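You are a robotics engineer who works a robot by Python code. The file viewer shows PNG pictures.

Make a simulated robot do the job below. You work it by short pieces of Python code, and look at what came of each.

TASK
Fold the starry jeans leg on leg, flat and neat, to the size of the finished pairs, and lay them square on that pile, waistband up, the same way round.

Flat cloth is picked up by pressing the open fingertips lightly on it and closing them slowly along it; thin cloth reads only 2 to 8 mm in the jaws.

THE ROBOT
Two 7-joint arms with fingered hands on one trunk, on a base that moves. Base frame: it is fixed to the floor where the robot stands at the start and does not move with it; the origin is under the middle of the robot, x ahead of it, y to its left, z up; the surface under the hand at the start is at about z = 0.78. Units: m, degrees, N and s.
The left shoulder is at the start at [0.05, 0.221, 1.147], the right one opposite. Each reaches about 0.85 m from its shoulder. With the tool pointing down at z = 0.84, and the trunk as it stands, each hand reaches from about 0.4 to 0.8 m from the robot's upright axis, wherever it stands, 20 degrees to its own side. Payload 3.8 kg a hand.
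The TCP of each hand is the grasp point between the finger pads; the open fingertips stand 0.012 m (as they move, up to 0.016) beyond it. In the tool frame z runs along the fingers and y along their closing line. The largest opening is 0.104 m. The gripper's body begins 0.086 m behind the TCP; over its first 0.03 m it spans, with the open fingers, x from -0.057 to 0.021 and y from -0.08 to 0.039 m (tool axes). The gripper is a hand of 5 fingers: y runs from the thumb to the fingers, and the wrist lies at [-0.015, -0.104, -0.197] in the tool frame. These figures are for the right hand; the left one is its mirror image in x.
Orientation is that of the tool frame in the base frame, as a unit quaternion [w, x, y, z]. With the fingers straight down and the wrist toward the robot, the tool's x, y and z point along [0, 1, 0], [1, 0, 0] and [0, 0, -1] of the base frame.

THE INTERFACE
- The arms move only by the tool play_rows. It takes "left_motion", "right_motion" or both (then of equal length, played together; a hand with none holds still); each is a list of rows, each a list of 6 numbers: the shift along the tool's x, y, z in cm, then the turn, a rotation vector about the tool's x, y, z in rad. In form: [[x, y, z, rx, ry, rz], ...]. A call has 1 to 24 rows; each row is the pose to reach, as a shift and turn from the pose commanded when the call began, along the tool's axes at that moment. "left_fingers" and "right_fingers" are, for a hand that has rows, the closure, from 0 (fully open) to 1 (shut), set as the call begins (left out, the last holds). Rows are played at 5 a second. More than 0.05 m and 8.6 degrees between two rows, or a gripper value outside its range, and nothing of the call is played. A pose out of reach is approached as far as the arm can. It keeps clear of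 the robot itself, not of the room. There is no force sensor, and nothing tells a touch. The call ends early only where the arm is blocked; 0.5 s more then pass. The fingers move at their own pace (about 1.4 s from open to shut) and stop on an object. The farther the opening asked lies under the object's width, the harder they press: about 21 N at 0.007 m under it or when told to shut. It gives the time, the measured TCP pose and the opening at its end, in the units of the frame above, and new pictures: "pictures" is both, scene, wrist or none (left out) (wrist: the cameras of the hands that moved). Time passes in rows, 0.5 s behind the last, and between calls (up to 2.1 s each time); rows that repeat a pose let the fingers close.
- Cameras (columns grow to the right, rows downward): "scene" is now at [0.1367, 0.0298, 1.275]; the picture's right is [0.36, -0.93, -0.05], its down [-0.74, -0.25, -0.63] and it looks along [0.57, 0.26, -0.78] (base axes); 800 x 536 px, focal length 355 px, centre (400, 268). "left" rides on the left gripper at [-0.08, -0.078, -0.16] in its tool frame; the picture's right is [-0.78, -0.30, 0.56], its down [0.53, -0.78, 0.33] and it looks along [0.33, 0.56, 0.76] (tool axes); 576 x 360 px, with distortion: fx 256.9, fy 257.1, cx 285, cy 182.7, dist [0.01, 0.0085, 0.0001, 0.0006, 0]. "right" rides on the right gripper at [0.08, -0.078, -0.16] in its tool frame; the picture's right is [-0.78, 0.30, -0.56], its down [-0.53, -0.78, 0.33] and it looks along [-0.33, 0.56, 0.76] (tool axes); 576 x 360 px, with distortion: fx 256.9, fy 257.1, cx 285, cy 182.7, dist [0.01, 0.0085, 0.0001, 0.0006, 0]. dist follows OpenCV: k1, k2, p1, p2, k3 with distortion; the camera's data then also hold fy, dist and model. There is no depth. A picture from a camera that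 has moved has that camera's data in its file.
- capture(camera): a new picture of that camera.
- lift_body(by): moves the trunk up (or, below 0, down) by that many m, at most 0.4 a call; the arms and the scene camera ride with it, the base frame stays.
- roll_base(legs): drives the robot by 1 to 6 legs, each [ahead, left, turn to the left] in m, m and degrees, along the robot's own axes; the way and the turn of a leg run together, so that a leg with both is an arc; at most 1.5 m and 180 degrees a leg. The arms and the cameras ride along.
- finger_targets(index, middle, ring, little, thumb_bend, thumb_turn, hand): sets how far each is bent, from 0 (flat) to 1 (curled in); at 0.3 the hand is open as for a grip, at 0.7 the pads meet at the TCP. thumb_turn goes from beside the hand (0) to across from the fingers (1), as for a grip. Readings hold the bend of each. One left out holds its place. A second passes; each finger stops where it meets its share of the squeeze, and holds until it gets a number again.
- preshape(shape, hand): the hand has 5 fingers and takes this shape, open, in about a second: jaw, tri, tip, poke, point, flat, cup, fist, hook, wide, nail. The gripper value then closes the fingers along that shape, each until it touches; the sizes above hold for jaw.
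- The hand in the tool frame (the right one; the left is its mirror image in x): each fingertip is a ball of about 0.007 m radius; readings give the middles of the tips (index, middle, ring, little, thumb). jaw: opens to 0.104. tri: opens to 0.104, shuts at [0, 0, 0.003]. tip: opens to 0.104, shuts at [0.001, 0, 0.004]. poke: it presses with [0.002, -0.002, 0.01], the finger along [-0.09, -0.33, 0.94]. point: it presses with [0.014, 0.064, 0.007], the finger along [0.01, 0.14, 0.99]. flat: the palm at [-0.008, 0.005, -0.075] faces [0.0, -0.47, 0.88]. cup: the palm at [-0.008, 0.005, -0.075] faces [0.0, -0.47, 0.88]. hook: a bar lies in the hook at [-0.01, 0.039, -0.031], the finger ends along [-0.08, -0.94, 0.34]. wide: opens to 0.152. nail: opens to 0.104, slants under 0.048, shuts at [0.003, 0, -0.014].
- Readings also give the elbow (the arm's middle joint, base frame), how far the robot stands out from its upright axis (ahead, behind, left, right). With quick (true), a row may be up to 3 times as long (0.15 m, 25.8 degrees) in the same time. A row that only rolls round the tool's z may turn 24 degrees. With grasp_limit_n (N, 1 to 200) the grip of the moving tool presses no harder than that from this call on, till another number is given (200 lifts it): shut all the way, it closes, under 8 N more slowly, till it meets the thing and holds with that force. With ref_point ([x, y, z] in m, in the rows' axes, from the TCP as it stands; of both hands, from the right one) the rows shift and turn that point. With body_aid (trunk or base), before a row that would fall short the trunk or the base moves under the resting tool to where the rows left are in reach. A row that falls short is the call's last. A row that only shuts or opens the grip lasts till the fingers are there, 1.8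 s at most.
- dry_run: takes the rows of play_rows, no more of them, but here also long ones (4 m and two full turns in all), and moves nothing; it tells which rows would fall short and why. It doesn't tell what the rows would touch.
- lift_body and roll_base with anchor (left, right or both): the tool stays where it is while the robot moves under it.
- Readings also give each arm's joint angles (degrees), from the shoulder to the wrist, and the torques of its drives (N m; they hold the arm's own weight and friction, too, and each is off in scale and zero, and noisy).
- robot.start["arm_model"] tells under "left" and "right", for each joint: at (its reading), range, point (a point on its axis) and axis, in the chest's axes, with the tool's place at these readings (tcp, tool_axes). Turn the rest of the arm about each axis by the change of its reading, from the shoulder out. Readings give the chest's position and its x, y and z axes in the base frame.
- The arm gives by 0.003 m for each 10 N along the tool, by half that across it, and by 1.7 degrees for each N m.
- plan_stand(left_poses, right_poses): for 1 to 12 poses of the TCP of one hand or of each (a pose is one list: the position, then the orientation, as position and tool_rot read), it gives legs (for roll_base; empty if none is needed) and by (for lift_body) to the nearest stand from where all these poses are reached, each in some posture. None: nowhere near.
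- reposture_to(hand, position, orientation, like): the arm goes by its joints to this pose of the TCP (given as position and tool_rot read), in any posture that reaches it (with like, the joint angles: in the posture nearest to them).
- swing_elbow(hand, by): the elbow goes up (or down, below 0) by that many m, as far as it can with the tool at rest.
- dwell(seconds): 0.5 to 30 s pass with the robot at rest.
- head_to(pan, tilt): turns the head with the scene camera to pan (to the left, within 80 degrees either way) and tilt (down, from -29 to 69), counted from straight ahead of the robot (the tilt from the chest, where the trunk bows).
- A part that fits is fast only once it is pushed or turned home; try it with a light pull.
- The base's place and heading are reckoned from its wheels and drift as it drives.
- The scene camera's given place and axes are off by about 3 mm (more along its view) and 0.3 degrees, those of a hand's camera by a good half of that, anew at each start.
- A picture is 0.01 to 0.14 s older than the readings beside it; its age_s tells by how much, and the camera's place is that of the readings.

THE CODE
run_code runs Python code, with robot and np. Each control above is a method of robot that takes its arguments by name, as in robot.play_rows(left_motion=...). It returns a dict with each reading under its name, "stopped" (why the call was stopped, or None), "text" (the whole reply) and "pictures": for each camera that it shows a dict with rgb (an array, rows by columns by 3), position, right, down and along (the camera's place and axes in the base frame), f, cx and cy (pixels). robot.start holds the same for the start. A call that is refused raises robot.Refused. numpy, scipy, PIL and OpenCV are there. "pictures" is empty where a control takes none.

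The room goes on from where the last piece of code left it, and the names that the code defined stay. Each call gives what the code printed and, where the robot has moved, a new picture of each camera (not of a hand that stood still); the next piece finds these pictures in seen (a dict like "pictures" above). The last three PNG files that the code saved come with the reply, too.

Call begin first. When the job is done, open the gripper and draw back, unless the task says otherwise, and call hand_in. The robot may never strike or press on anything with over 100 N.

Request:
begin()

```text
The code runs in /workdir/runs/start0.
clock: 0.0
left_position: [0.3085, 0.465, 1.0839]
left_tool_rot: [0.0, 0.707, 0.707, -0.001]
left_gripper_width: 0.1035
left_shape: jaw
left_bend: [0.3, 0.3, 0.3, 0.3, 0.3, 0.97]
left_fingertips: [[-0.0055, 0.0579, 0.0027], [0.0104, 0.059, 0.0035], [0.0289, 0.0604, 0.0], [0.0431, 0.0558, -0.0185], [0.0002, -0.0585, 0.002]]
left_joint angles: [-7.6, 55.5, 68.8, 127.2, 79.8, -110.5, 4.8]
left_joint torques: [2.83, 9.94, 4.36, 1.17, -0.12, 0.65, 0.0]
left_elbow: [0.0218, 0.4771, 1.0069]
right_position: [0.5543, 0.0013, 1.091]
right_tool_rot: [0.001, 0.707, 0.707, -0.001]
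right_gripper_width: 0.1039
right_shape: jaw
right_bend: [0.3, 0.3, 0.3, 0.3, 0.3, 0.97]
right_fingertips: [[0.0053, 0.0579, 0.0033], [-0.0109, 0.0591, 0.004], [-0.0279, 0.0584, 0.0012], [-0.0428, 0.0571, -0.0191], [0.0003, -0.0579, 0.0018]]
right_joint angles: [100.0, 20.3, -68.9, 92.6, -122.6, 97.6, -116.1]
right_joint torques: [16.8, 0.11, 6.45, 2.01, -0.8, -0.39, 0.04]
right_elbow: [0.3321, -0.2969, 1.1694]
trunk travel left (down, up): [-0.225, 0.231]
robot x, y, heading: [0.0033, -0.0031, 0.0]
stands out: [0.63, 0.316, 0.536, 0.368]
chest position: [0.0117, -0.0006, 1.1523]
chest axes: [[0.99, 0.0, -0.141], [0.0, 1.0, -0.0001], [0.141, 0.0001, 0.99]]
head pan, tilt: [21.1, 43.5]
at 0 s; pictures: scene, right, left
```

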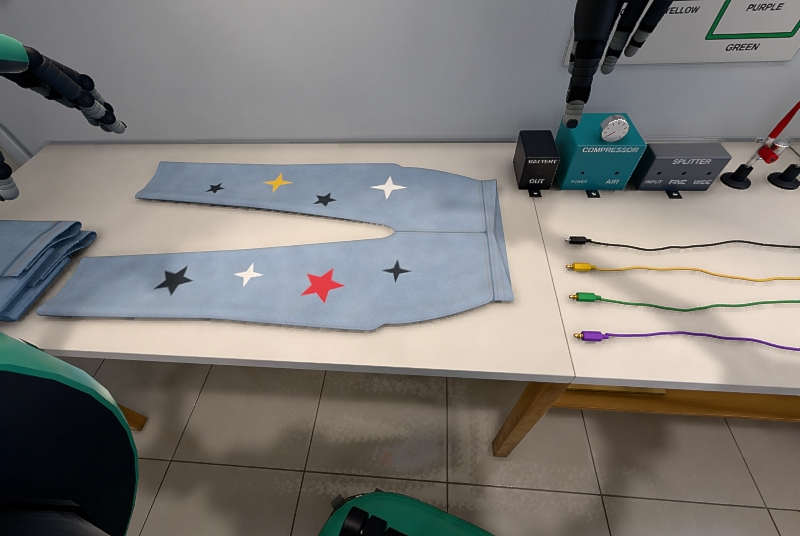

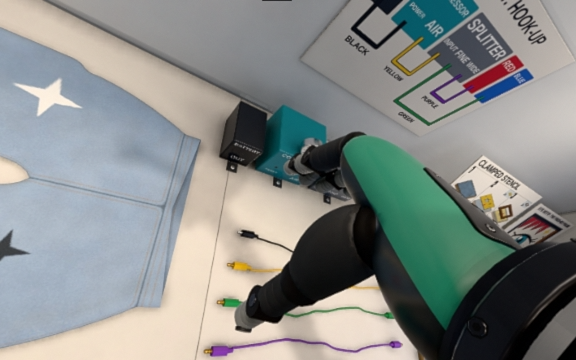

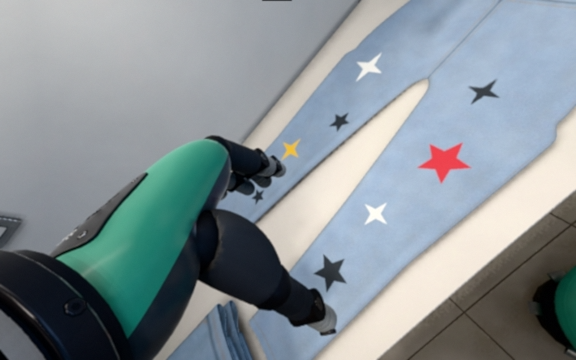

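```python
import numpy as np, cv2, json, time
from PIL import Image
s=robot.start
print(s.keys())
print(s['arm_model'])
for k,v in s['pictures'].items():
    print(k,{a:b for a,b in v.items() if a!='rgb'})
r=robot.head_to(pan=50,tilt=45)
print(r['text'])
print({a:b for a,b in r['pictures']['scene'].items() if a!='rgb'})
```

```text
dict_keys(['stopped', 'text', 'clock', 'left_position', 'left_tool_rot', 'left_gripper_width', 'left_shape', 'left_bend', 'left_fingertips', 'left_joint angles', 'left_joint torques', 'left_elbow', 'right_position', 'right_tool_rot', 'right_gripper_width', 'right_shape', 'right_bend', 'right_fingertips', 'right_joint angles', 'right_joint torques', 'right_elbow', 'trunk travel left (down, up)', 'robot x, y, heading', 'stands out', 'chest position', 'chest axes', 'head pan, tilt', 'pictures', 'arm_model'])
{'left': {'at': [-7.55, 55.45, 68.76, 127.25, 79.79, -110.47, 4.76], 'range': [[-66.0, 170.0], [-23.0, 147.0], [-147.0, 147.0], [2.0, 144.0], [-164.0, 164.0], [-115.0, 115.0], [-172.0, 172.0]], 'point': [[0.0397, 0.1519, 0.0002], [0.0397, 0.221, 0.0003], [0.0332, 0.2931, -0.049], [0.0316, 0.4771, -0.1428], [0.0812, 0.4978, -0.0479], [0.1729, 0.4805, 0.1546], [0.2119, 0.4804, 0.1158]], 'axis': [[0.0, -1.0, -0.0001], [0.9913, 0.0, -0.1313], [0.0744, -0.8237, 0.5621], [0.8848, -0.2054, -0.4182], [-0.4111, 0.0779, -0.9082], [-0.0588, -0.9965, -0.0588], [-0.7085, 0.0002, 0.7058]], 'slides': [False, False, False, False, False, False, False], 'tcp': [0.3041, 0.4654, -0.0259], 'tool_axes': [[0.0003, 1.0, 0.0], [0.99, -0.0003, 0.1411], [0.1411, 0.0, -0.99]]}, 'right': {'at': [99.98, 20.29, -68.94, 92.63, -122.6, 97.61, -116.08], 'range': [[-66.0, 170.0], [-23.0, 147.0], [-147.0, 147.0], [2.0, 144.0], [-164.0, 164.0], [-115.0, 115.0], [-172.0, 172.0]],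 'point': [[0.0397, -0.1522, 0.0002], [0.0397, -0.2212, 0.0002], [0.1207, -0.2516, 0.0145], [0.3171, -0.2966, 0.0598], [0.3671, -0.2122, 0.1074], [0.4148, -0.0137, 0.1971], [0.4538, -0.0137, 0.1583]], 'axis': [[0.0, -1.0, -0.0001], [0.1734, 0.0001, -0.9848], [0.9238, -0.3467, 0.1626], [-0.2845, -0.3372, 0.8974], [0.2137, 0.8902, 0.4022], [-0.6339, 0.4397, -0.6362], [0.7084, 0.0001, -0.7058]], 'slides': [False, False, False, False, False, False, False], 'tcp': [0.546, 0.0014, 0.0166], 'tool_axes': [[0.0, 1.0, 0.0001], [0.99, -0.0001, 0.141], [0.141, 0.0001, -0.99]]}}
scene {'position': array([0.1367, 0.0298, 1.275 ]), 'right': array([ 0.3561, -0.9331, -0.0506]), 'down': array([-0.7377, -0.2475, -0.6281]), 'along': array([ 0.5735,  0.261 , -0.7765]), 'f': 354.8, 'cx': 400.0, 'cy': 268.0, 'age_s': 0.026}
right {'position': array([0.4758, 0.0826, 1.2516]), 'right': array([ 0.2968, -0.7764,  0.556 ]), 'down': array([-0.7763, -0.5352, -0.3329]), 'along': array([ 0.556 , -0.3328, -0.7616]), 'f': 256.9, 'cx': 285.0, 'cy': 182.7, 'fy': 257.1, 'dist': array([0.01  , 0.0085, 0.0001, 0.0006, 0.    ]), 'model': 'radial', 'age_s': 0.041}
left {'position': array([0.2302, 0.3858, 1.2452]), 'right': array([-0.2968, -0.7757, -0.557 ]), 'down': array([-0.7765,  0.5355, -0.3319]), 'along': array([ 0.5557,  0.3341, -0.7612]), 'f': 256.9, 'cx': 285.0, 'cy': 182.7, 'fy': 257.1, 'dist': array([0.01  , 0.0085, 0.0001, 0.0006, 0.    ]), 'model': 'radial', 'age_s': 0.04}
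clock: 1.3
left_position: [0.3084, 0.465, 1.084]
left_tool_rot: [0.0, 0.707, 0.707, -0.001]
left_gripper_width: 0.1035
left_shape: jaw
left_bend: [0.3, 0.3, 0.3, 0.3, 0.3, 0.97]
left_fingertips: [[-0.0055, 0.0579, 0.0027], [0.0104, 0.059, 0.0035], [0.0289, 0.0604, 0.0], [0.0431, 0.0558, -0.0185], [0.0002, -0.0585, 0.002]]
left_joint angles: [-7.6, 55.5, 68.8, 127.2, 79.8, -110.5, 4.8]
left_joint torques: [2.85, 9.82, 4.8, 1.07, -0.08, 0.68, 0.0]
left_elbow: [0.0218, 0.4771, 1.0069]
right_position: [0.5543, 0.0013, 1.091]
right_tool_rot: [0.001, 0.707, 0.707, -0.001]
right_gripper_width: 0.1039
right_shape: jaw
right_bend: [0.3, 0.3, 0.3, 0.3, 0.3, 0.97]
right_fingertips: [[0.0053, 0.0579, 0.0033], [-0.0109, 0.0591, 0.004], [-0.0279, 0.0584, 0.0012], [-0.0428, 0.0571, -0.0191], [0.0003, -0.0579, 0.0018]]
right_joint angles: [100.0, 20.3, -68.9, 92.6, -122.6, 97.6, -116.1]
right_joint torques: [16.75, 0.28, 6.57, 1.86, -0.78, -0.32, 0.09]
right_elbow: [0.3321, -0.2969, 1.1694]
trunk travel left (down, up): [-0.225, 0.231]
robot x, y, heading: [0.0033, -0.0031, 0.0]
stands out: [0.63, 0.316, 0.536, 0.368]
chest position: [0.0117, -0.0006, 1.1523]
chest axes: [[0.99, 0.0, -0.141], [0.0, 1.0, -0.0001], [0.141, 0.0001, 0.99]]
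head pan, tilt: [50.0, 45.1]
{'position': array([0.1118, 0.0623, 1.2762]), 'right': array([ 0.7578, -0.6435, -0.1079]), 'down': array([-0.5506, -0.5421, -0.6347]), 'along': array([ 0.35  ,  0.5404, -0.7652]), 'f': 354.8, 'cx': 400.0, 'cy': 268.0, 'age_s': 0.032}
at 1 s; pictures: scene
```

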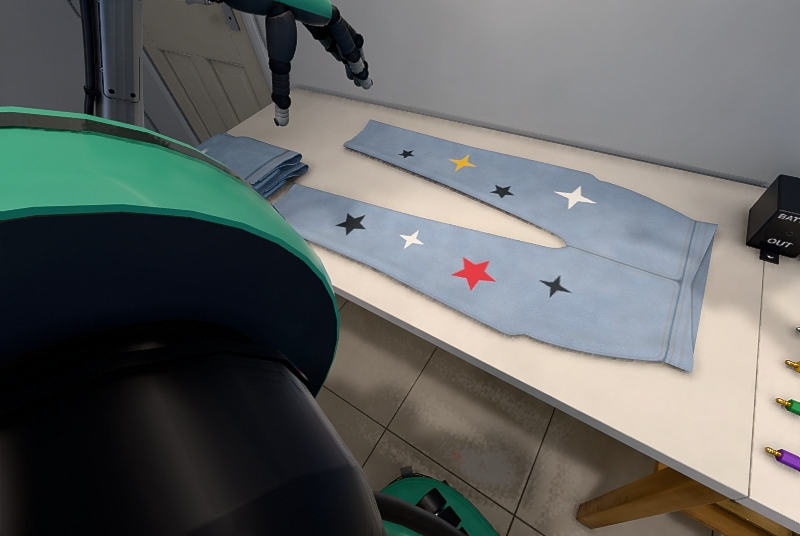

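```python
from scipy.spatial.transform import Rotation as Rot
def ray(cam,u,v):
    f=cam['f']; fy=cam.get('fy',f)
    x=(u-cam['cx'])/f; y=(v-cam['cy'])/fy
    if 'dist' in cam:
        K=np.array([[f,0,cam['cx']],[0,fy,cam['cy']],[0,0,1.]])
        p=cv2.undistortPoints(np.array([[[u,v]]],float),K,np.array(cam['dist']))[0,0]; x,y=p
    d=np.array(cam['along'])+x*np.array(cam['right'])+y*np.array(cam['down'])
    return np.array(cam['position']),d/np.linalg.norm(d)
def bp(cam,u,v,z=0.78):
    o,d=ray(cam,u,v); return o+d*(z-o[2])/d[2]
def proj(cam,P):
    P=np.atleast_2d(P)-np.array(cam['position'])
    Z=P@np.array(cam['along']); x=P@np.array(cam['right'])/Z; y=P@np.array(cam['down'])/Z
    if 'dist' in cam:
        k1,k2,p1,p2,k3=cam['dist']; r2=x*x+y*y; g=1+k1*r2+k2*r2**2+k3*r2**3
        x,y=x*g+2*p1*x*y+p2*(r2+2*x*x), y*g+p1*(r2+2*y*y)+2*p2*x*y
    uv=np.stack([cam['cx']+cam['f']*x,cam['cy']+cam.get('fy',cam['f'])*y],1)
    uv[Z<=0.01]=-1e4
    return uv
def tri(obs):
    A=np.zeros((3,3));b=np.zeros(3)
    for cam,u,v in obs:
        o,d=ray(cam,u,v);M=np.eye(3)-np.outer(d,d);A+=M;b+=M@o
    p=np.linalg.solve(A,b)
    return p,[np.linalg.norm(proj(c,p)[0]-[u,v]) for c,u,v in obs]
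c0=s['pictures']['scene']; c1=r['pictures']['scene']; cl=s['pictures']['left']; cr=s['pictures']['right']
np.set_printoptions(precision=4,suppress=True,linewidth=160)
print(tri([(c0,322,286),(c1,473,273),(cl,444,162)]))
print(tri([(c0,388,187),(c1,575,197),(cl,369,67),(cr,48,96)]))
print(tri([(c0,173,280),(c1,351,223),(cl,329,271)]))
for n,(u,v) in dict(frontL=(50,355),frontR=(572,382),backL=(49,142),backR=(520,143),hemN1=(37,314),hemN2=(83,257),hemF1=(136,197),hemF2=(161,161),crotch=(395,232),wN=(513,301),wF=(497,180),hipN=(372,331),hipF=(396,164),pile1=(96,233),pile2=(18,320)).items():
    print(n,bp(c0,u,v))
Image.fromarray(c0['rgb']).resize((1600,1072),Image.LANCZOS).save('a.png')
```

```text
(array([0.4156, 0.3068, 0.789 ]), [np.float64(0.3089860630989911), np.float64(0.4966347853738233), np.float64(0.6020893492875088)])
(array([0.6897, 0.2954, 0.7962]), [np.float64(0.49963000013082526), np.float64(1.7507093422376323), np.float64(0.9902960585661229), np.float64(3.374054047232507)])
(array([0.3401, 0.566 , 0.7923]), [np.float64(0.5745908661073582), np.float64(0.4067037686756673), np.float64(0.9921562590181676)])
frontL [0.1599 0.6598 0.78  ]
frontR [ 0.388  -0.1039  0.78  ]
backL [0.6118 1.2806 0.78  ]
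backR [0.9617 0.058  0.78  ]
hemN1 [0.2064 0.7565 0.78  ]
hemN2 [0.3302 0.7964 0.78  ]
hemF1 [0.505 0.841 0.78 ]
hemF2 [0.6345 0.8929 0.78  ]
crotch [0.5839 0.2378 0.78  ]
wN [ 0.4963 -0.0046  0.78  ]
wF [0.8028 0.0823 0.78  ]
hipN [0.3687 0.1926 0.78  ]
hipF [0.7939 0.3176 0.78  ]
pile1 [0.3883 0.8299 0.78  ]
pile2 [0.1865 0.7773 0.78  ]
at 1 s; pictures: a.png
```

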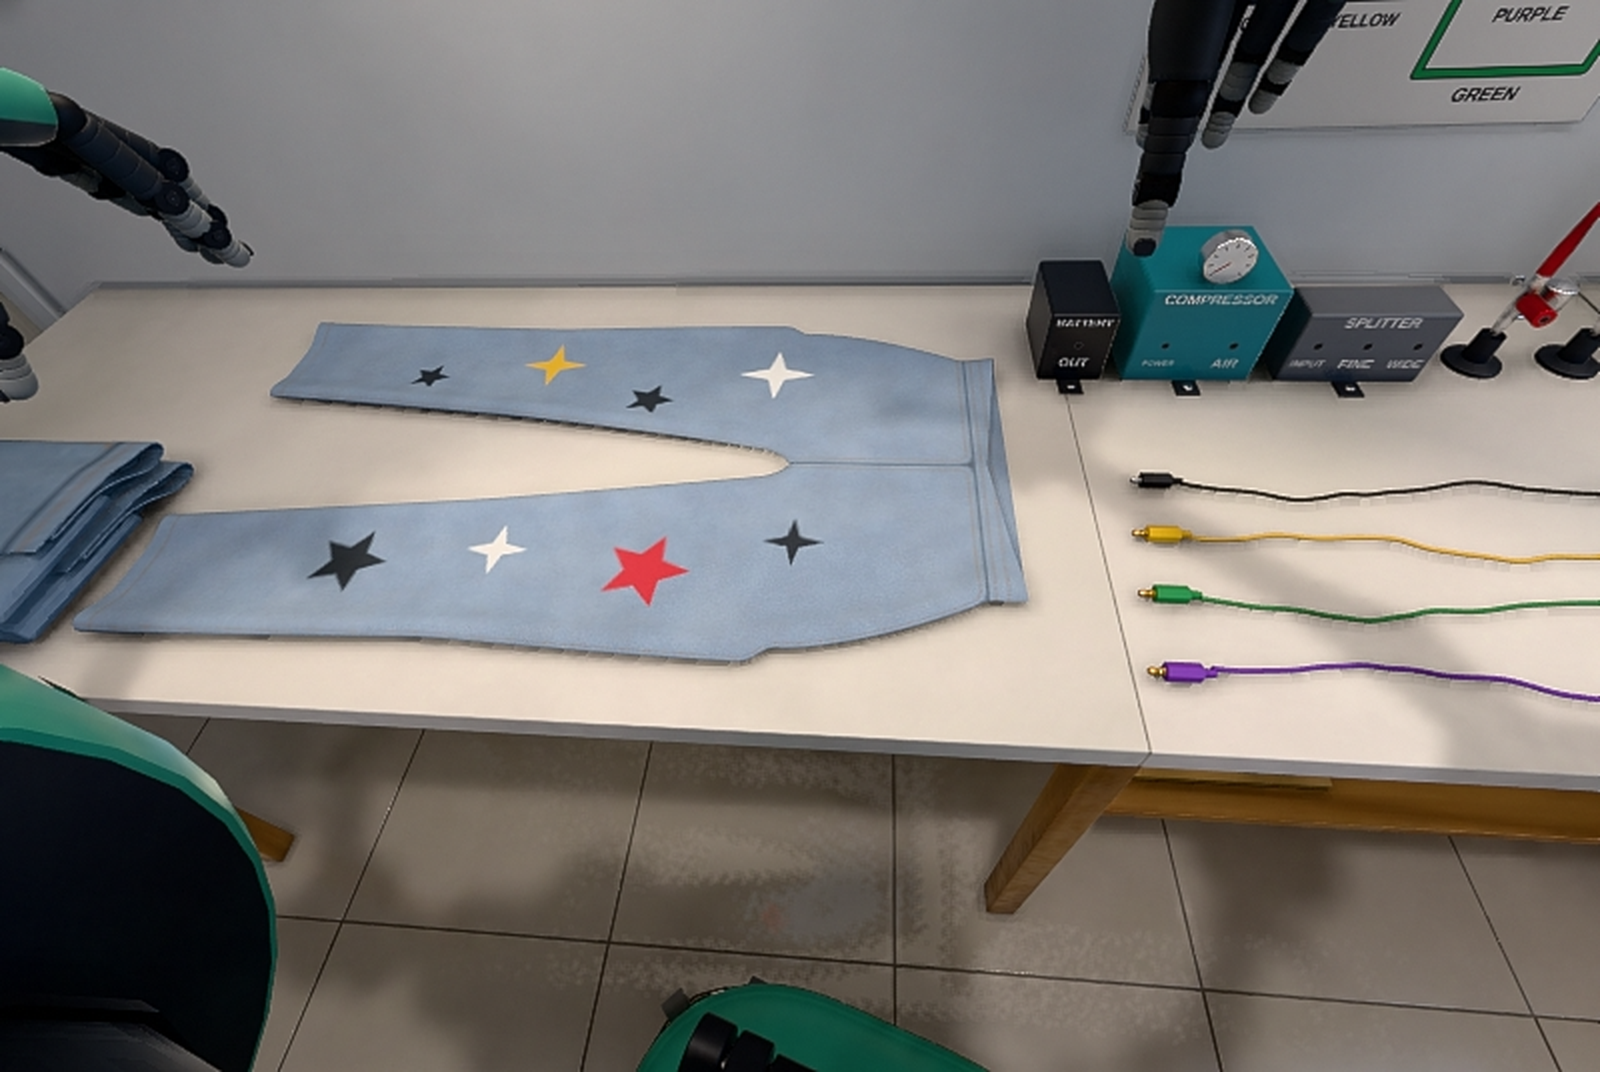

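```python
r=robot.head_to(pan=78,tilt=40); Image.fromarray(r['pictures']['scene']['rgb']).save('a.png')
r=robot.head_to(pan=20,tilt=69); Image.fromarray(r['pictures']['scene']['rgb']).save('b.png'); cdown=r['pictures']['scene']
r=robot.head_to(pan=-40,tilt=45); Image.fromarray(r['pictures']['scene']['rgb']).save('c.png'); cright0=r['pictures']['scene']
```

```text
at 6 s; pictures: scene, a.png, b.png, c.png
```

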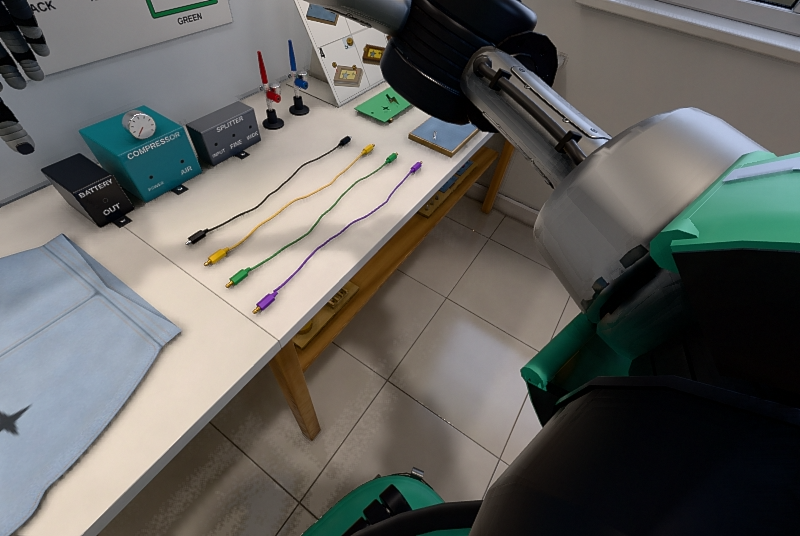

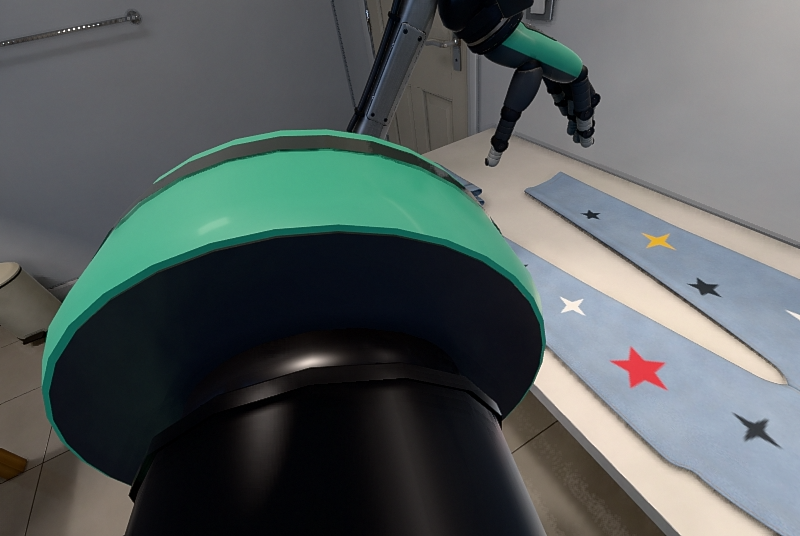

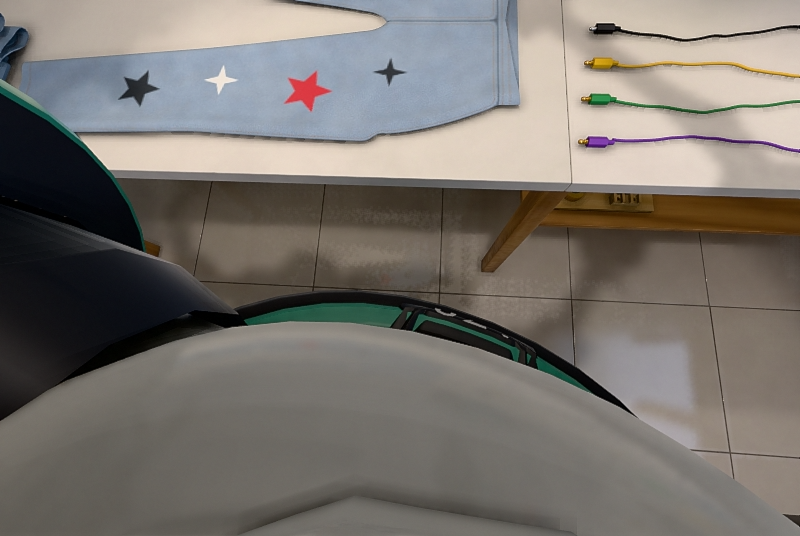

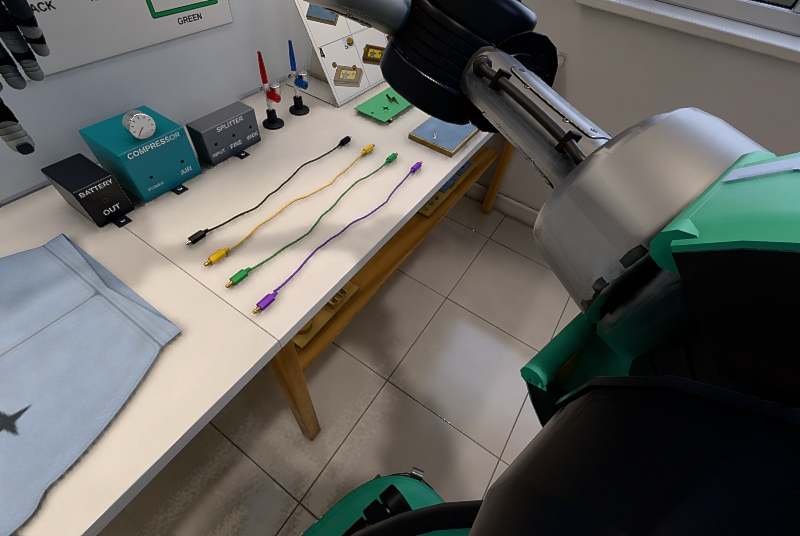

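```python
print(bp(c0,500,456,0),bp(c0,138,430,0),bp(c0,378,489,0.2))
ST={}
def upd(r):
    ST.clear(); ST.update(r); return r
def brief(r):
    for k in ['stopped','clock','left_position','left_tool_rot','left_gripper_width','left_joint angles','left_elbow','right_position','right_tool_rot','right_gripper_width','right_joint angles','right_elbow','robot x, y, heading','chest position','trunk travel left (down, up)']:
        if k in r: print(' ',k,r[k])
robot.head_to(pan=0,tilt=50)
r=upd(robot.roll_base(legs=[[0,0,16.3],[0,0.7,0]]))
brief(r)
c2=r['pictures']['scene']
```

```text
[ 0.4578 -0.1213  0.    ] [0.104  1.0701 0.    ] [0.2215 0.1818 0.2   ]
  stopped None
  clock 13.0
  left_position [-0.0229, 1.2023, 1.083]
  left_tool_rot [0.001, 0.602, 0.798, -0.001]
  left_gripper_width 0.1035
  left_joint angles [-7.5, 55.5, 68.8, 127.3, 79.8, -110.5, 4.8]
  left_elbow [-0.3026, 1.1336, 1.0054]
  right_position [0.3405, 0.8233, 1.0915]
  right_tool_rot [0.001, 0.603, 0.798, -0.001]
  right_gripper_width 0.1039
  right_joint angles [100.0, 20.2, -69.0, 92.6, -122.6, 97.6, -116.1]
  right_elbow [0.2092, 0.4743, 1.1667]
  robot x, y, heading [-0.1918, 0.6692, 15.9]
  chest position [-0.1816, 0.6739, 1.153]
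  trunk travel left (down, up) [-0.225, 0.231]
at 13 s; pictures: scene, right, left
```

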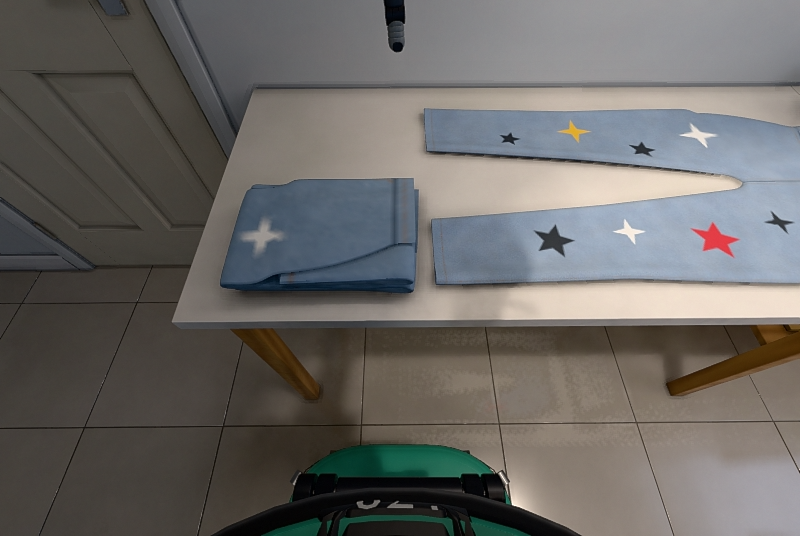

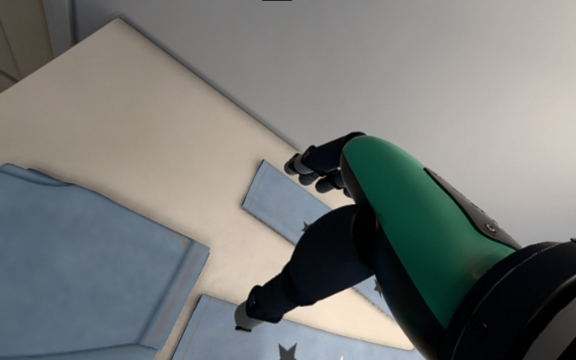

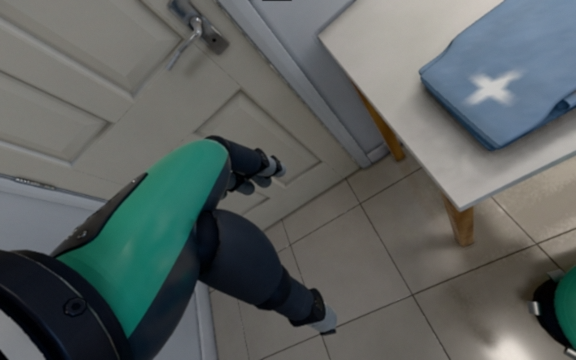

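```python
TH=np.radians(16.2)
RT=np.array([[np.cos(TH),-np.sin(TH),0],[np.sin(TH),np.cos(TH),0],[0,0,1]])  # table->base
def T2B(p): return RT@np.array(p,float)
def B2T(p): return RT.T@np.array(p,float)
def bpt(cam,u,v,z=0.78): return B2T(bp(cam,u,v,z))
def ortho(cam,xr=(0.3,1.0),yr=(-0.3,1.15),z=0.785,res=0.001,grid=True):
    xs=np.arange(xr[1],xr[0],-res); ys=np.arange(yr[1],yr[0],-res)
    X,Y=np.meshgrid(xs,ys,indexing='ij')
    P=np.stack([X.ravel(),Y.ravel(),np.full(X.size,z)],1)@RT.T
    uv=proj(cam,P).astype(np.float32).reshape(X.shape+(2,))
    im=cv2.remap(np.ascontiguousarray(cam['rgb']),uv[...,0],uv[...,1],cv2.INTER_CUBIC)
    if grid:
        ov=im.copy()
        for x in np.arange(np.ceil(xr[0]/0.05)*0.05,xr[1],0.05):
            i=int(round((xr[1]-x)/res)); cv2.line(ov,(0,i),(im.shape[1],i),(255,255,0),1)
        for y in np.arange(np.ceil(yr[0]/0.05)*0.05,yr[1],0.05):
            j=int(round((yr[1]-y)/res)); cv2.line(ov,(j,0),(j,im.shape[0]),(255,255,0),1)
        im=cv2.addWeighted(im,0.78,ov,0.22,0)
        for x in np.arange(np.ceil(xr[0]/0.05)*0.05,xr[1],0.05):
            i=int(round((xr[1]-x)/res)); cv2.putText(im,'%.2f'%x,(2,i-2),0,0.4,(255,0,0),1)
        for y in np.arange(np.ceil(yr[0]/0.05)*0.05,yr[1],0.05):
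            j=int(round((yr[1]-y)/res)); cv2.putText(im,'%.2f'%y,(j-14,12),0,0.4,(255,0,0),1)
    return im
def save(im,n='a.png'): Image.fromarray(im).save(n)
def crop(cam,u0,v0,u1,v1,k=4,gain=1.0):
    im=np.array(Image.fromarray(cam['rgb'][v0:v1,u0:u1]).resize(((u1-u0)*k,(v1-v0)*k),Image.LANCZOS))
    return np.clip(im*float(gain),0,255).astype(np.uint8)
save(ortho(c2),'a.png'); save(ortho(c0),'b.png'); save(crop(c2,190,150,470,330,5,1.5),'c.png')
c2r=seen['right']; c2l=seen['left']
```

```text
at 13 s; pictures: a.png, b.png, c.png
```

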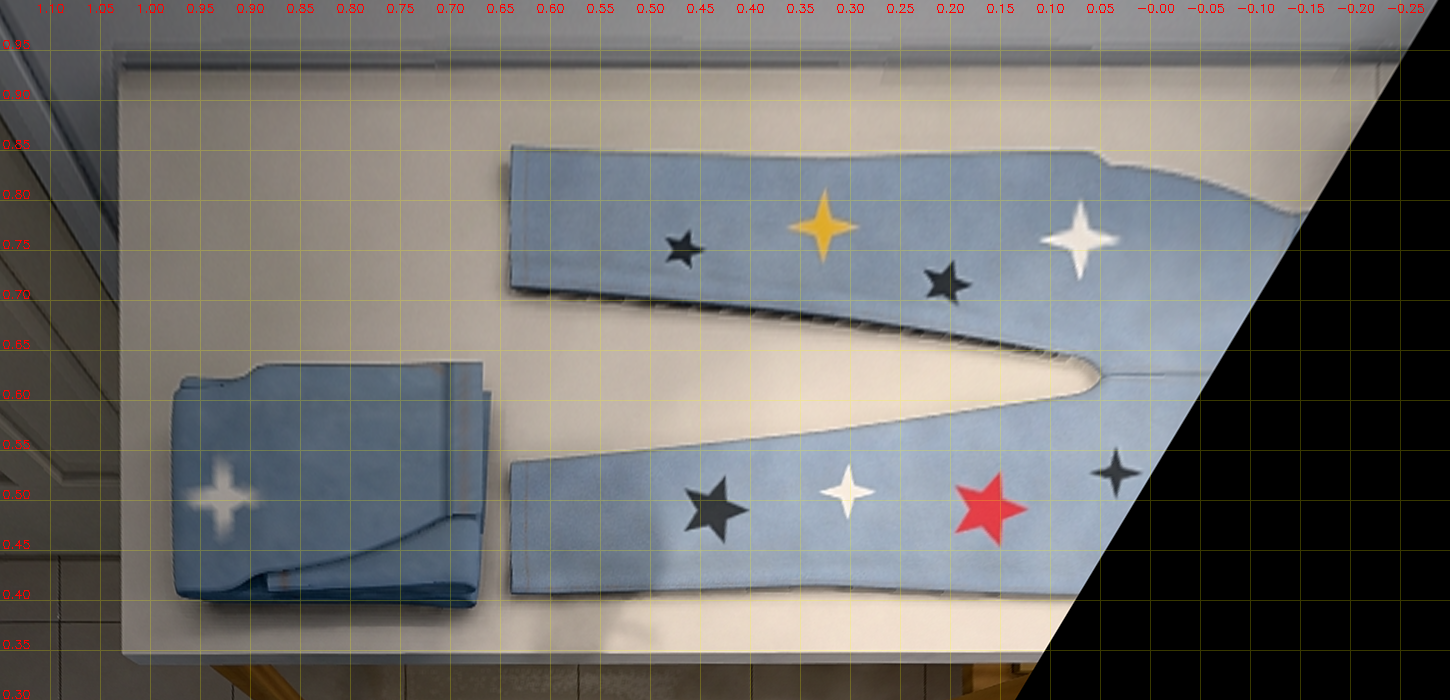

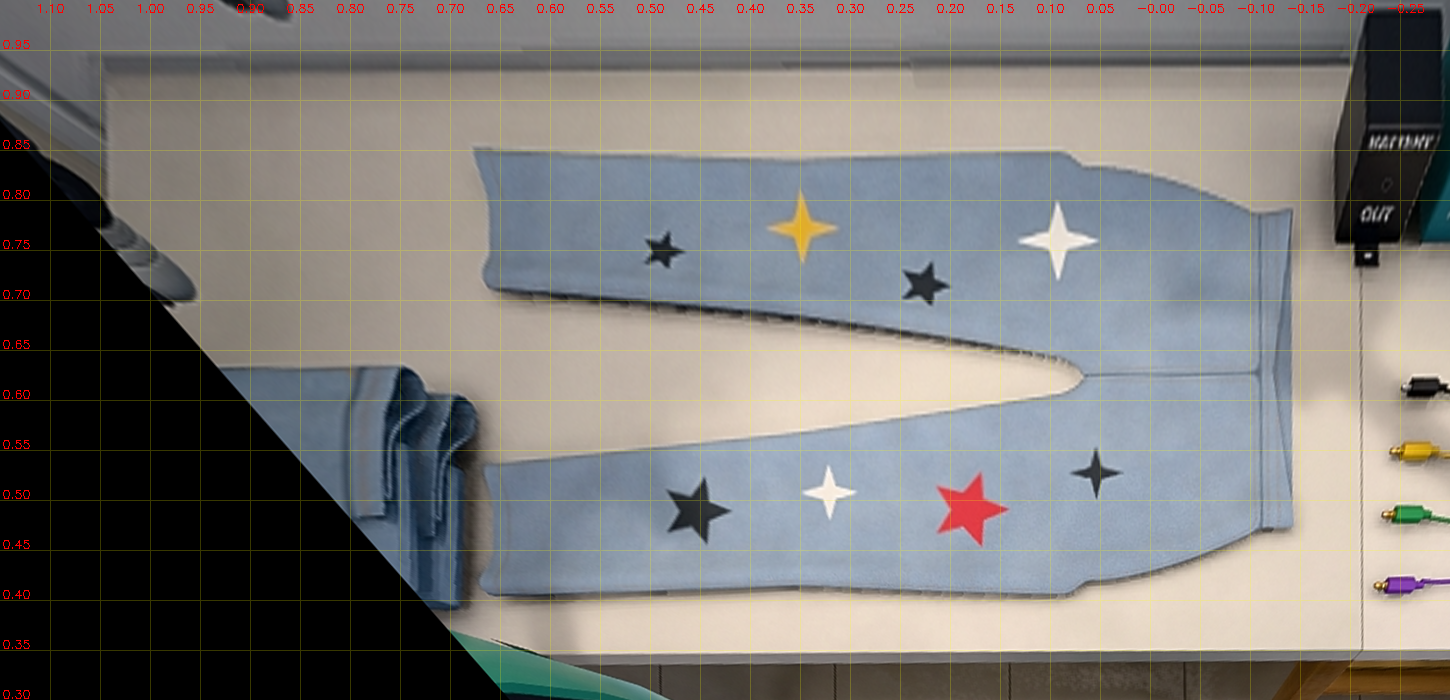

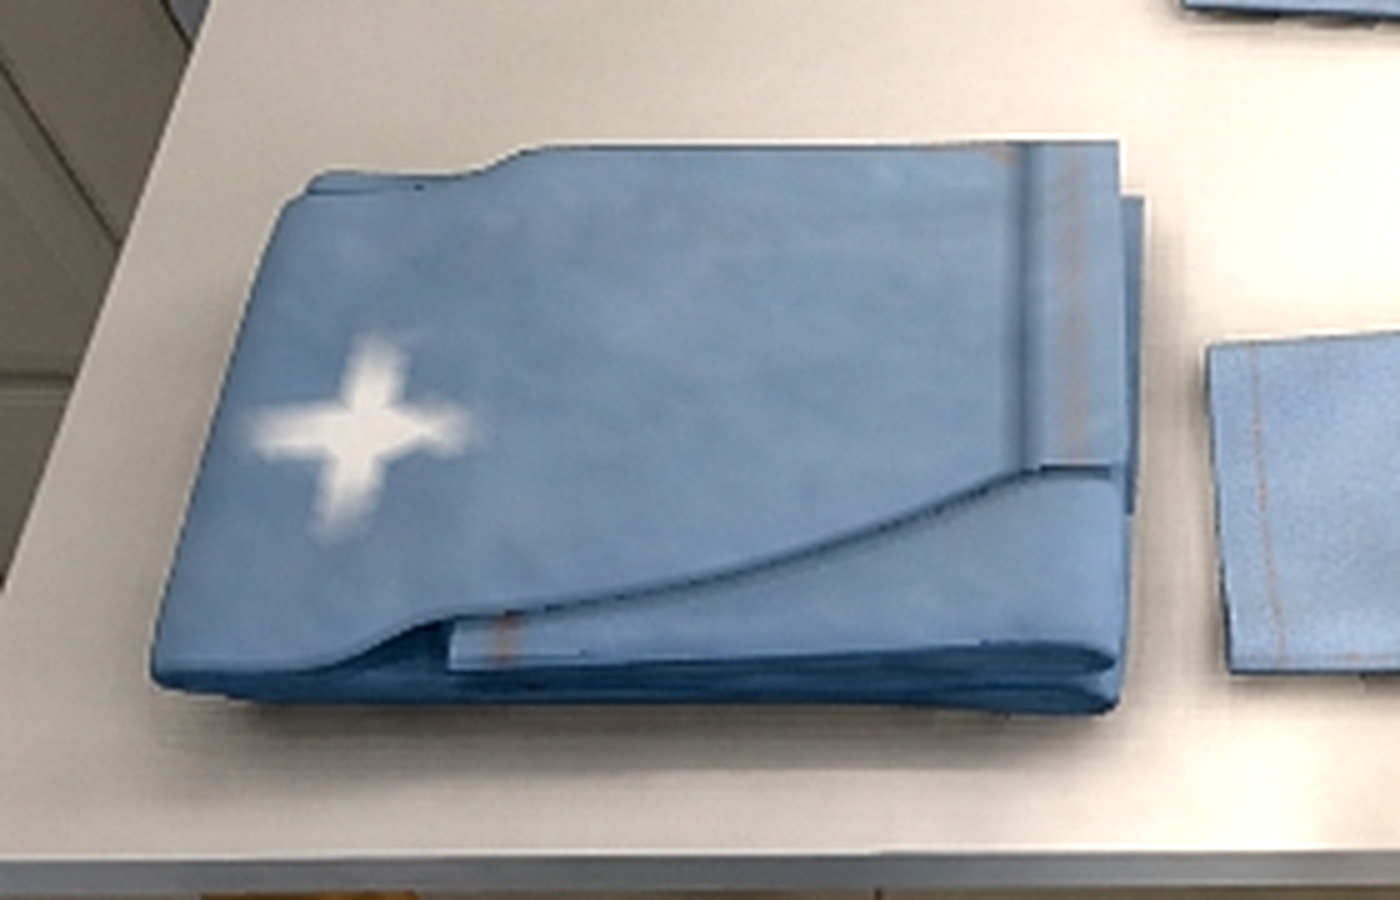

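```python
def q2R(q): return Rot.from_quat([q[1],q[2],q[3],q[0]]).as_matrix()
def R2q(R):
    q=Rot.from_matrix(R).as_quat(); return [q[3],q[0],q[1],q[2]]
CMD={}
def meas(h): return B2T(ST[h+'_position']), RT.T@q2R(ST[h+'_tool_rot'])
def sync(hs=('left','right')):
    for h in hs: CMD[h]=meas(h)
R0=np.array([[0,1,0],[1,0,0],[0,0,-1.]])   # columns: tool x,y,z
def Rx(a): return Rot.from_euler('x',a,degrees=True).as_matrix()
def Ry(a): return Rot.from_euler('y',a,degrees=True).as_matrix()
def Rz(a): return Rot.from_euler('z',a,degrees=True).as_matrix()
def ori(yaw=0,pitch=0,roll=0):
    # yaw about vertical; pitch>0: fingers point toward tool +y side (forward); roll about the closing line
    return Rz(yaw)@Rx(roll)@Ry(-pitch)@R0
def ang(Ra,Rb): return np.degrees(np.linalg.norm(Rot.from_matrix(Ra.T@Rb).as_rotvec()))
def interp(a,b,t):
    return a[0]+(b[0]-a[0])*t, a[1]@Rot.from_rotvec(Rot.from_matrix(a[1].T@b[1]).as_rotvec()*t).as_matrix()
def row(base,p):
    return list(base[1].T@(p[0]-base[0])*100)+list(Rot.from_matrix(base[1].T@p[1]).as_rotvec())
def plan(W,step,astep):
    hs=list(W); n=len(W[hs[0]]); cur={h:CMD[h] for h in hs}; out={h:[] for h in hs}
    for i in range(n):
        tg={h:(np.array(W[h][i][0],float) if W[h][i][0] is not None else cur[h][0], W[h][i][1] if W[h][i][1] is not None else cur[h][1]) for h in hs}
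        k=max(1,int(np.ceil(max(max(np.linalg.norm(tg[h][0]-cur[h][0])/step,ang(cur[h][1],tg[h][1])/astep) for h in hs)-1e-6)))
        for j in range(1,k+1):
            for h in hs: out[h].append(interp(cur[h],tg[h],j/k))
        cur=tg
    return out
def go(L=None,R=None,step=0.03,astep=6,fl=None,fr=None,hold=0,quiet=False,**kw):
    W={}
    if L is not None: W['left']=L if isinstance(L,list) else [L]
    if R is not None: W['right']=R if isinstance(R,list) else [R]
    P=plan(W,step,astep)
    for h in P: P[h]+= [P[h][-1]]*hold
    n=len(next(iter(P.values())))
    nc=int(np.ceil(n/24)); per=int(np.ceil(n/nc))
    for i in range(0,n,per):
        a=dict(kw)
        for h in P: a[h+'_motion']=[[float(x) for x in row(CMD[h],p)] for p in P[h][i:i+per]]
        if i==0:
            if fl is not None: a['left_fingers']=float(fl)
            if fr is not None: a['right_fingers']=float(fr)
        r=upd(robot.play_rows(**a))
        for h in P: CMD[h]=P[h][i:i+per][-1]
        err={h:np.linalg.norm(meas(h)[0]-CMD[h][0]) for h in P}
        if r['stopped'] or max(err.values())>0.015:
            print('STOP',r['stopped'],err); print(r['text'][-400:]); sync(list(P)); rep(list(P)); return False
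    if not quiet: rep(list(P))
    return True
def rep(hs=('left','right')):
    for h in hs:
        p,Rm=meas(h)
        print(h,'t=%.1f'%ST['clock'],'p',p,'d(mm)',np.round((p-CMD[h][0])*1000,1),'da %.1f'%ang(Rm,CMD[h][1]),'w',ST[h+'_gripper_width'],'bend',ST[h+'_bend'],'q',ST[h+'_joint angles'],'elb',B2T(ST[h+'_elbow']))
def dry(L=None,R=None,step=0.2,astep=40):
    W={}
    if L is not None: W['left']=L if isinstance(L,list) else [L]
    if R is not None: W['right']=R if isinstance(R,list) else [R]
    P=plan(W,step,astep)
    r=robot.dry_run(**{h+'_motion':[[float(x) for x in row(CMD[h],p)] for p in P[h]] for h in P})
    return r['text']
def tips(h):
    p,Rm=meas(h); return p+np.array(ST[h+'_fingertips'])@Rm.T
def basepos():
    x,y,hd=ST['robot x, y, heading']; return B2T([x,y,0])[:2],hd-np.degrees(TH)
def cap(n): return robot.capture(camera=n)['pictures'][n]
def trit(obs):
    p,e=tri(obs); return B2T(p),np.round(e,1)
sync(); rep(); print(basepos())
save(crop(c2r,0,130,280,360,4,1.3),'a.png'); save(crop(c2l,380,0,576,220,4,1.3),'b.png')
print(trit([(c2,413.5,178),(c2r,209,247)]))
print(trit([(c2,262,236),(c2l,492,88)]))
print(trit([(c2,425,109),(c2r,263,159)]))
print(trit([(c2,252,88),(c2r,120,18),(c2l,318,36)]))
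print(trit([(c2,172,322),(c2l,459,208)]))
```

```text
left t=13.0 p [0.3134 1.1609 1.083 ] d(mm) [0. 0. 0.] da 0.0 w 0.1035 bend [0.3, 0.3, 0.3, 0.3, 0.3, 0.97] q [-7.5, 55.5, 68.8, 127.3, 79.8, -110.5, 4.8] elb [0.0257 1.173  1.0054]
right t=13.0 p [0.5567 0.6956 1.0915] d(mm) [0. 0. 0.] da 0.0 w 0.1039 bend [0.3, 0.3, 0.3, 0.3, 0.3, 0.97] q [100.0, 20.2, -69.0, 92.6, -122.6, 97.6, -116.1] elb [0.3332 0.3971 1.1667]
(array([0.0025, 0.6961]), np.float64(-0.29999999999999893))
(array([0.5955, 0.6721, 0.824 ]), array([1.5, 1.6]))
(array([0.4594, 0.901 , 0.8392]), array([0.6, 0.7]))
(array([0.8357, 0.6411, 0.7928]), array([2. , 1.8]))
(array([0.9168, 1.0279, 0.7903]), array([2. , 1.2, 1.9]))
(array([0.3449, 1.0269, 0.7851]), array([0.6, 0.6]))
at 13 s; pictures: a.png, b.png
```

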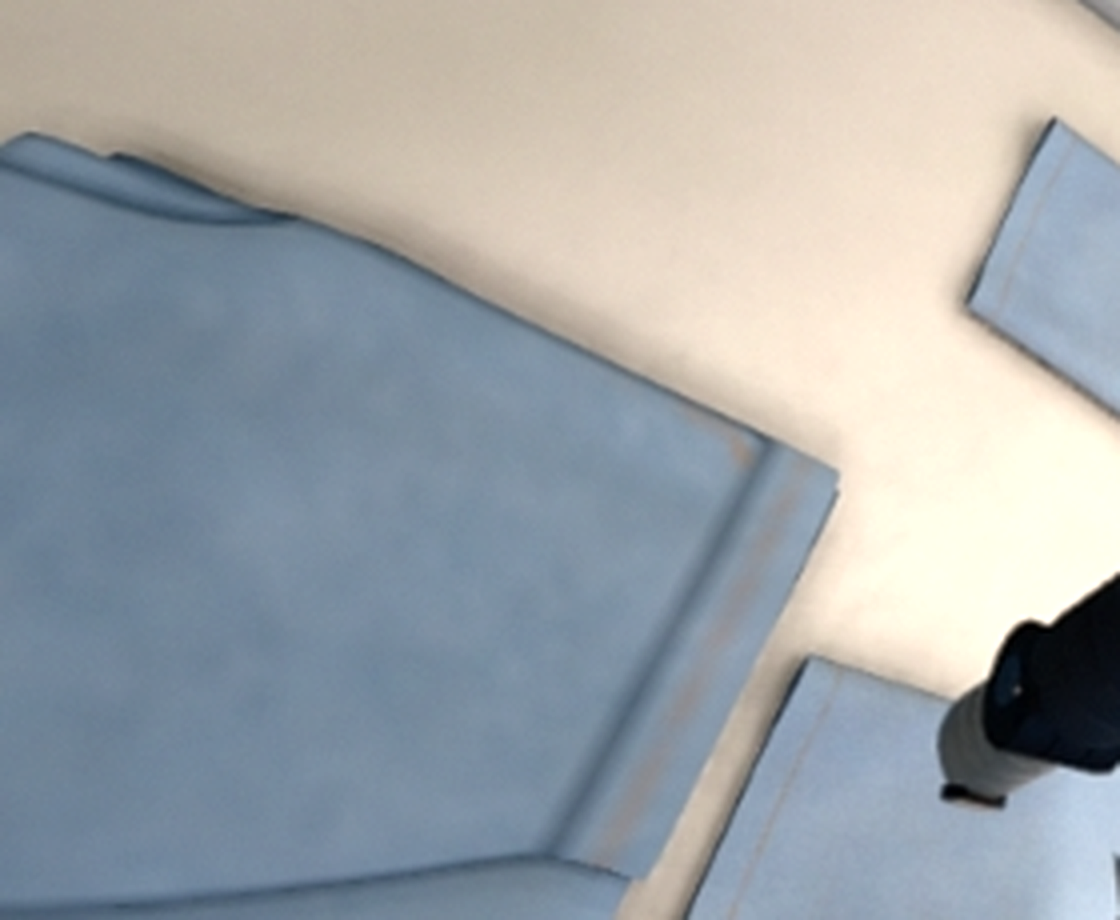

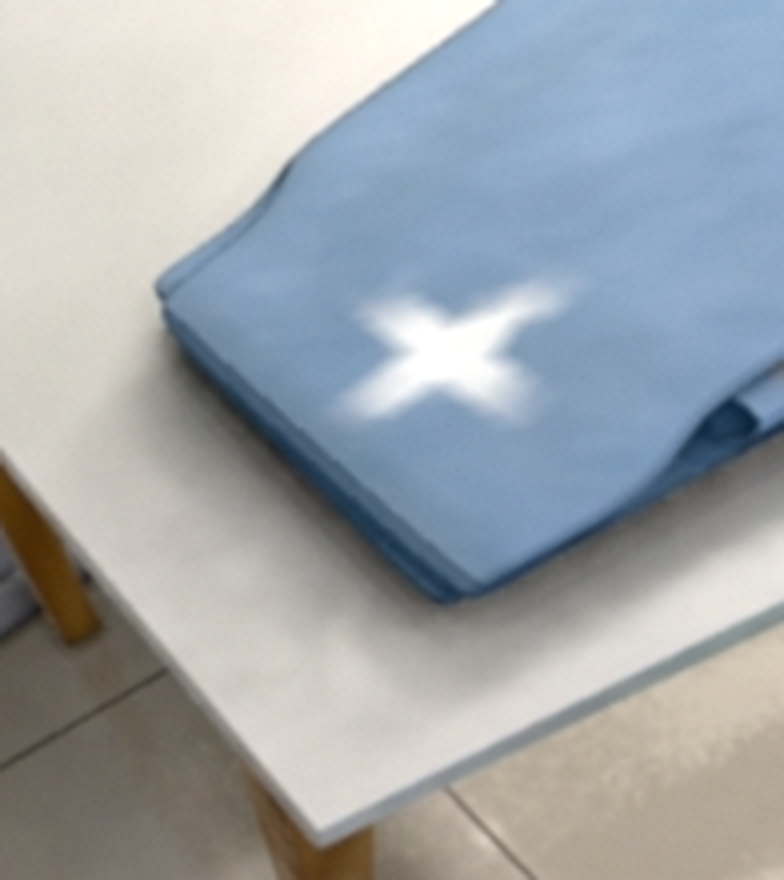

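```python
from scipy.optimize import least_squares
AM=robot.start['arm_model']
def chest():
    return B2T(ST['chest position']), RT.T@np.array(ST['chest axes']).T
def fk(h,q,full=False):
    m=AM[h]; Rm=np.eye(3); t=np.zeros(3); pts=[]
    for i in range(7):
        a=np.array(m['axis'][i]); a=a/np.linalg.norm(a); p=np.array(m['point'][i])
        pts.append(Rm@p+t)
        Ri=Rot.from_rotvec(a*np.radians(q[i]-m['at'][i])).as_matrix()
        t=t+Rm@(p-Ri@p); Rm=Rm@Ri
    out=(Rm@np.array(m['tcp'])+t, Rm@np.array(m['tool_axes']).T)
    return out+(pts,) if full else out
cp,cR=chest()
for h in ('left','right'):
    p,Rm=fk(h,ST[h+'_joint angles']); print(cp+cR@p, meas(h)[0], ang(cR@Rm,meas(h)[1]))
def ik(h,p,Rm,q0,ch=None,wreg=0.0003):
    cp,cR=ch if ch is not None else chest()
    pc=cR.T@(np.array(p)-cp); Rc=cR.T@Rm; rg=np.array(AM[h]['range']); q0=np.clip(np.array(q0,float),rg[:,0]+4.1,rg[:,1]-4.1)
    def f(q):
        a,b=fk(h,q); return np.r_[(a-pc)*10,Rot.from_matrix(b.T@Rc).as_rotvec()*2,(q-q0)*wreg]
    o=least_squares(f,q0,bounds=(rg[:,0]+4,rg[:,1]-4),max_nfev=60)
    a,b,pts=fk(h,o.x,True)
    return np.round(o.x), round(float(np.linalg.norm(a-pc)),4), round(float(ang(b,Rc)),1), cp+cR@pts[3]
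print(dry(L=((0.50,0.90,0.98),ori(0,0)),R=((0.50,0.50,0.92),ori(0,0))))
```

```text
[0.3134 1.1614 1.0845] [0.3134 1.1609 1.083 ] 0.1890300189175355
[0.5563 0.6969 1.0922] [0.5567 0.6956 1.0915] 0.13297410269327806
every row is in reach
left fingertips at the last pose, as now bent (base frame): [[0.286, 1.013, 0.977], [0.282, 1.03, 0.976], [0.279, 1.046, 0.98], [0.272, 1.06, 0.999], [0.172, 0.986, 0.978]]
right fingertips at the last pose, as now bent (base frame): [[0.395, 0.641, 0.916], [0.4, 0.625, 0.915], [0.405, 0.609, 0.919], [0.407, 0.594, 0.938], [0.284, 0.603, 0.917]]
at 13 s; pictures: scene
```

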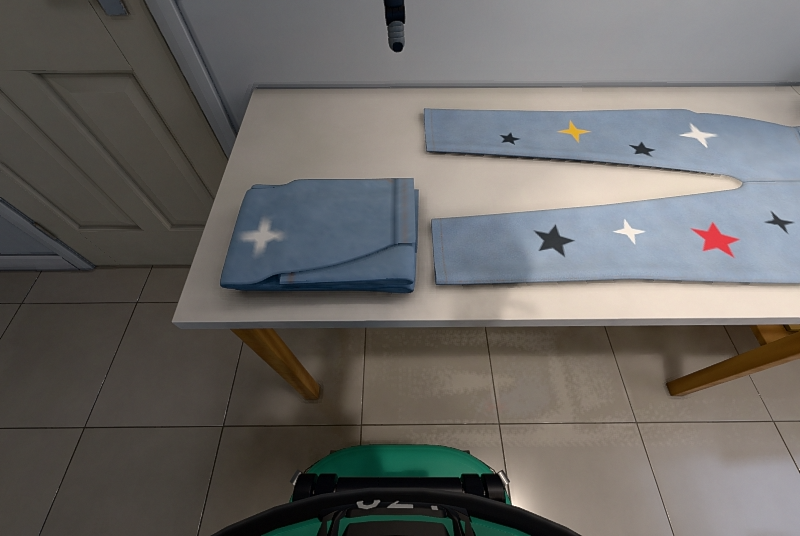

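```python
t0=time.time()
go(L=((0.50,0.90,0.98),ori(0,0)),R=((0.50,0.50,0.92),ori(0,0)))
print(time.time()-t0, ST['stands out'], chest())
```

```text
left t=16.0 p [0.499  0.899  0.9799] d(mm) [-1.  -1.  -0.1] da 0.3 w 0.1035 bend [0.3, 0.3, 0.3, 0.3, 0.3, 0.97] q [-32.9, 122.3, 41.4, 124.4, 71.8, -55.1, 69.6] elb [0.1846 1.1523 1.267 ]
right t=16.0 p [0.4992 0.5011 0.9191] d(mm) [-0.8  1.1 -0.9] da 0.2 w 0.1039 bend [0.3, 0.3, 0.3, 0.3, 0.3, 0.97] q [77.3, 64.3, -72.9, 124.0, -130.2, 74.2, -118.8] elb [0.1964 0.22   1.1029]
4.250932216644287 [0.574, 0.348, 0.536, 0.541] (array([0.0128, 0.6965, 1.1531]), array([[ 0.99  ,  0.0052,  0.1408],
       [-0.0053,  1.    , -0.0001],
       [-0.1408, -0.0006,  0.99  ]]))
at 16 s; pictures: scene, right, left
```

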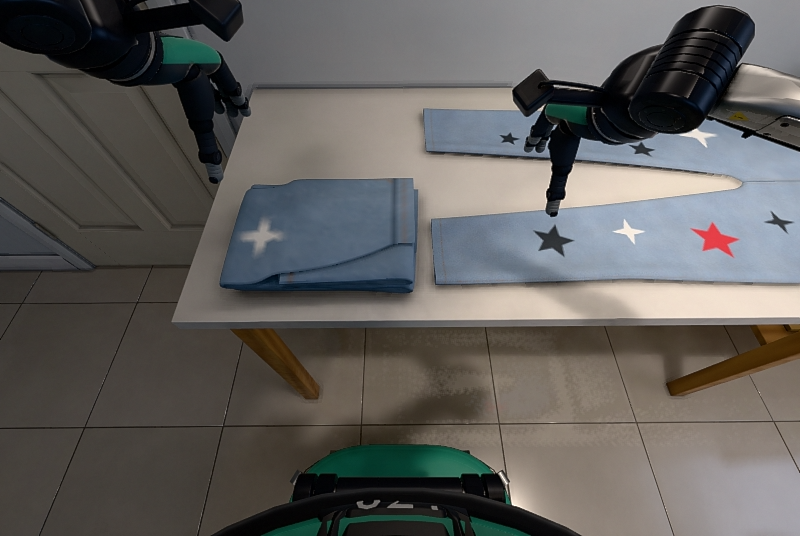

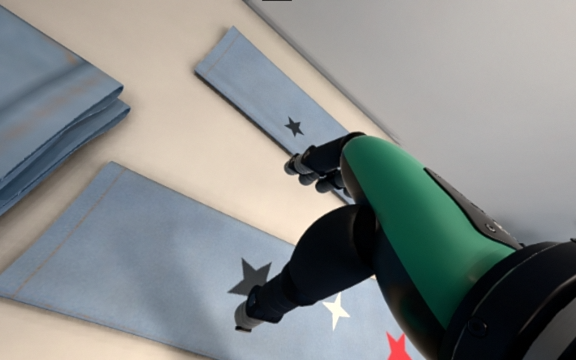

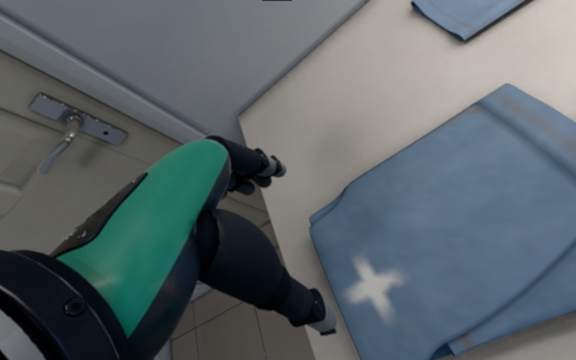

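```python
c3=seen['scene'];c3r=seen['right'];c3l=seen['left']
print('pile corner',trit([(c3,413.5,178),(c3r,124,87),(c3l,505,84),(c2r,209,247)]))
print('pile star',trit([(c3,262,236),(c3l,375,286),(c2l,492,88)]))
print('near hem inner',trit([(c3,432,219),(c3r,112,161),(c2r,202,294)]))
print('far hem inner',trit([(c3,426,151),(c3r,194,70),(c2r,242,205),(c3l,466,39)]))
print('star',trit([(c3,509.5,138),(c3r,294,126)]))
save(crop(c3r,0,0,330,330,4,1.2),'a.png'); save(crop(c3l,380,0,576,120,6,1.5),'b.png'); save(crop(c0,440,160,540,320,7,1.2),'c.png')
```

```text
pile corner (array([0.5942, 0.6714, 0.8235]), array([1.9, 1.6, 1.4, 1.9]))
pile star (array([0.4612, 0.8999, 0.837 ]), array([1.1, 1.4, 1. ]))
near hem inner (array([0.5316, 0.6402, 0.7908]), array([1.4, 0.7, 1.2]))
far hem inner (array([0.7039, 0.6418, 0.7915]), array([0.8, 1.6, 2. , 2.8]))
star (array([0.6875, 0.4914, 0.8371]), array([1.2, 1.6]))
at 16 s; pictures: a.png, b.png, c.png
```

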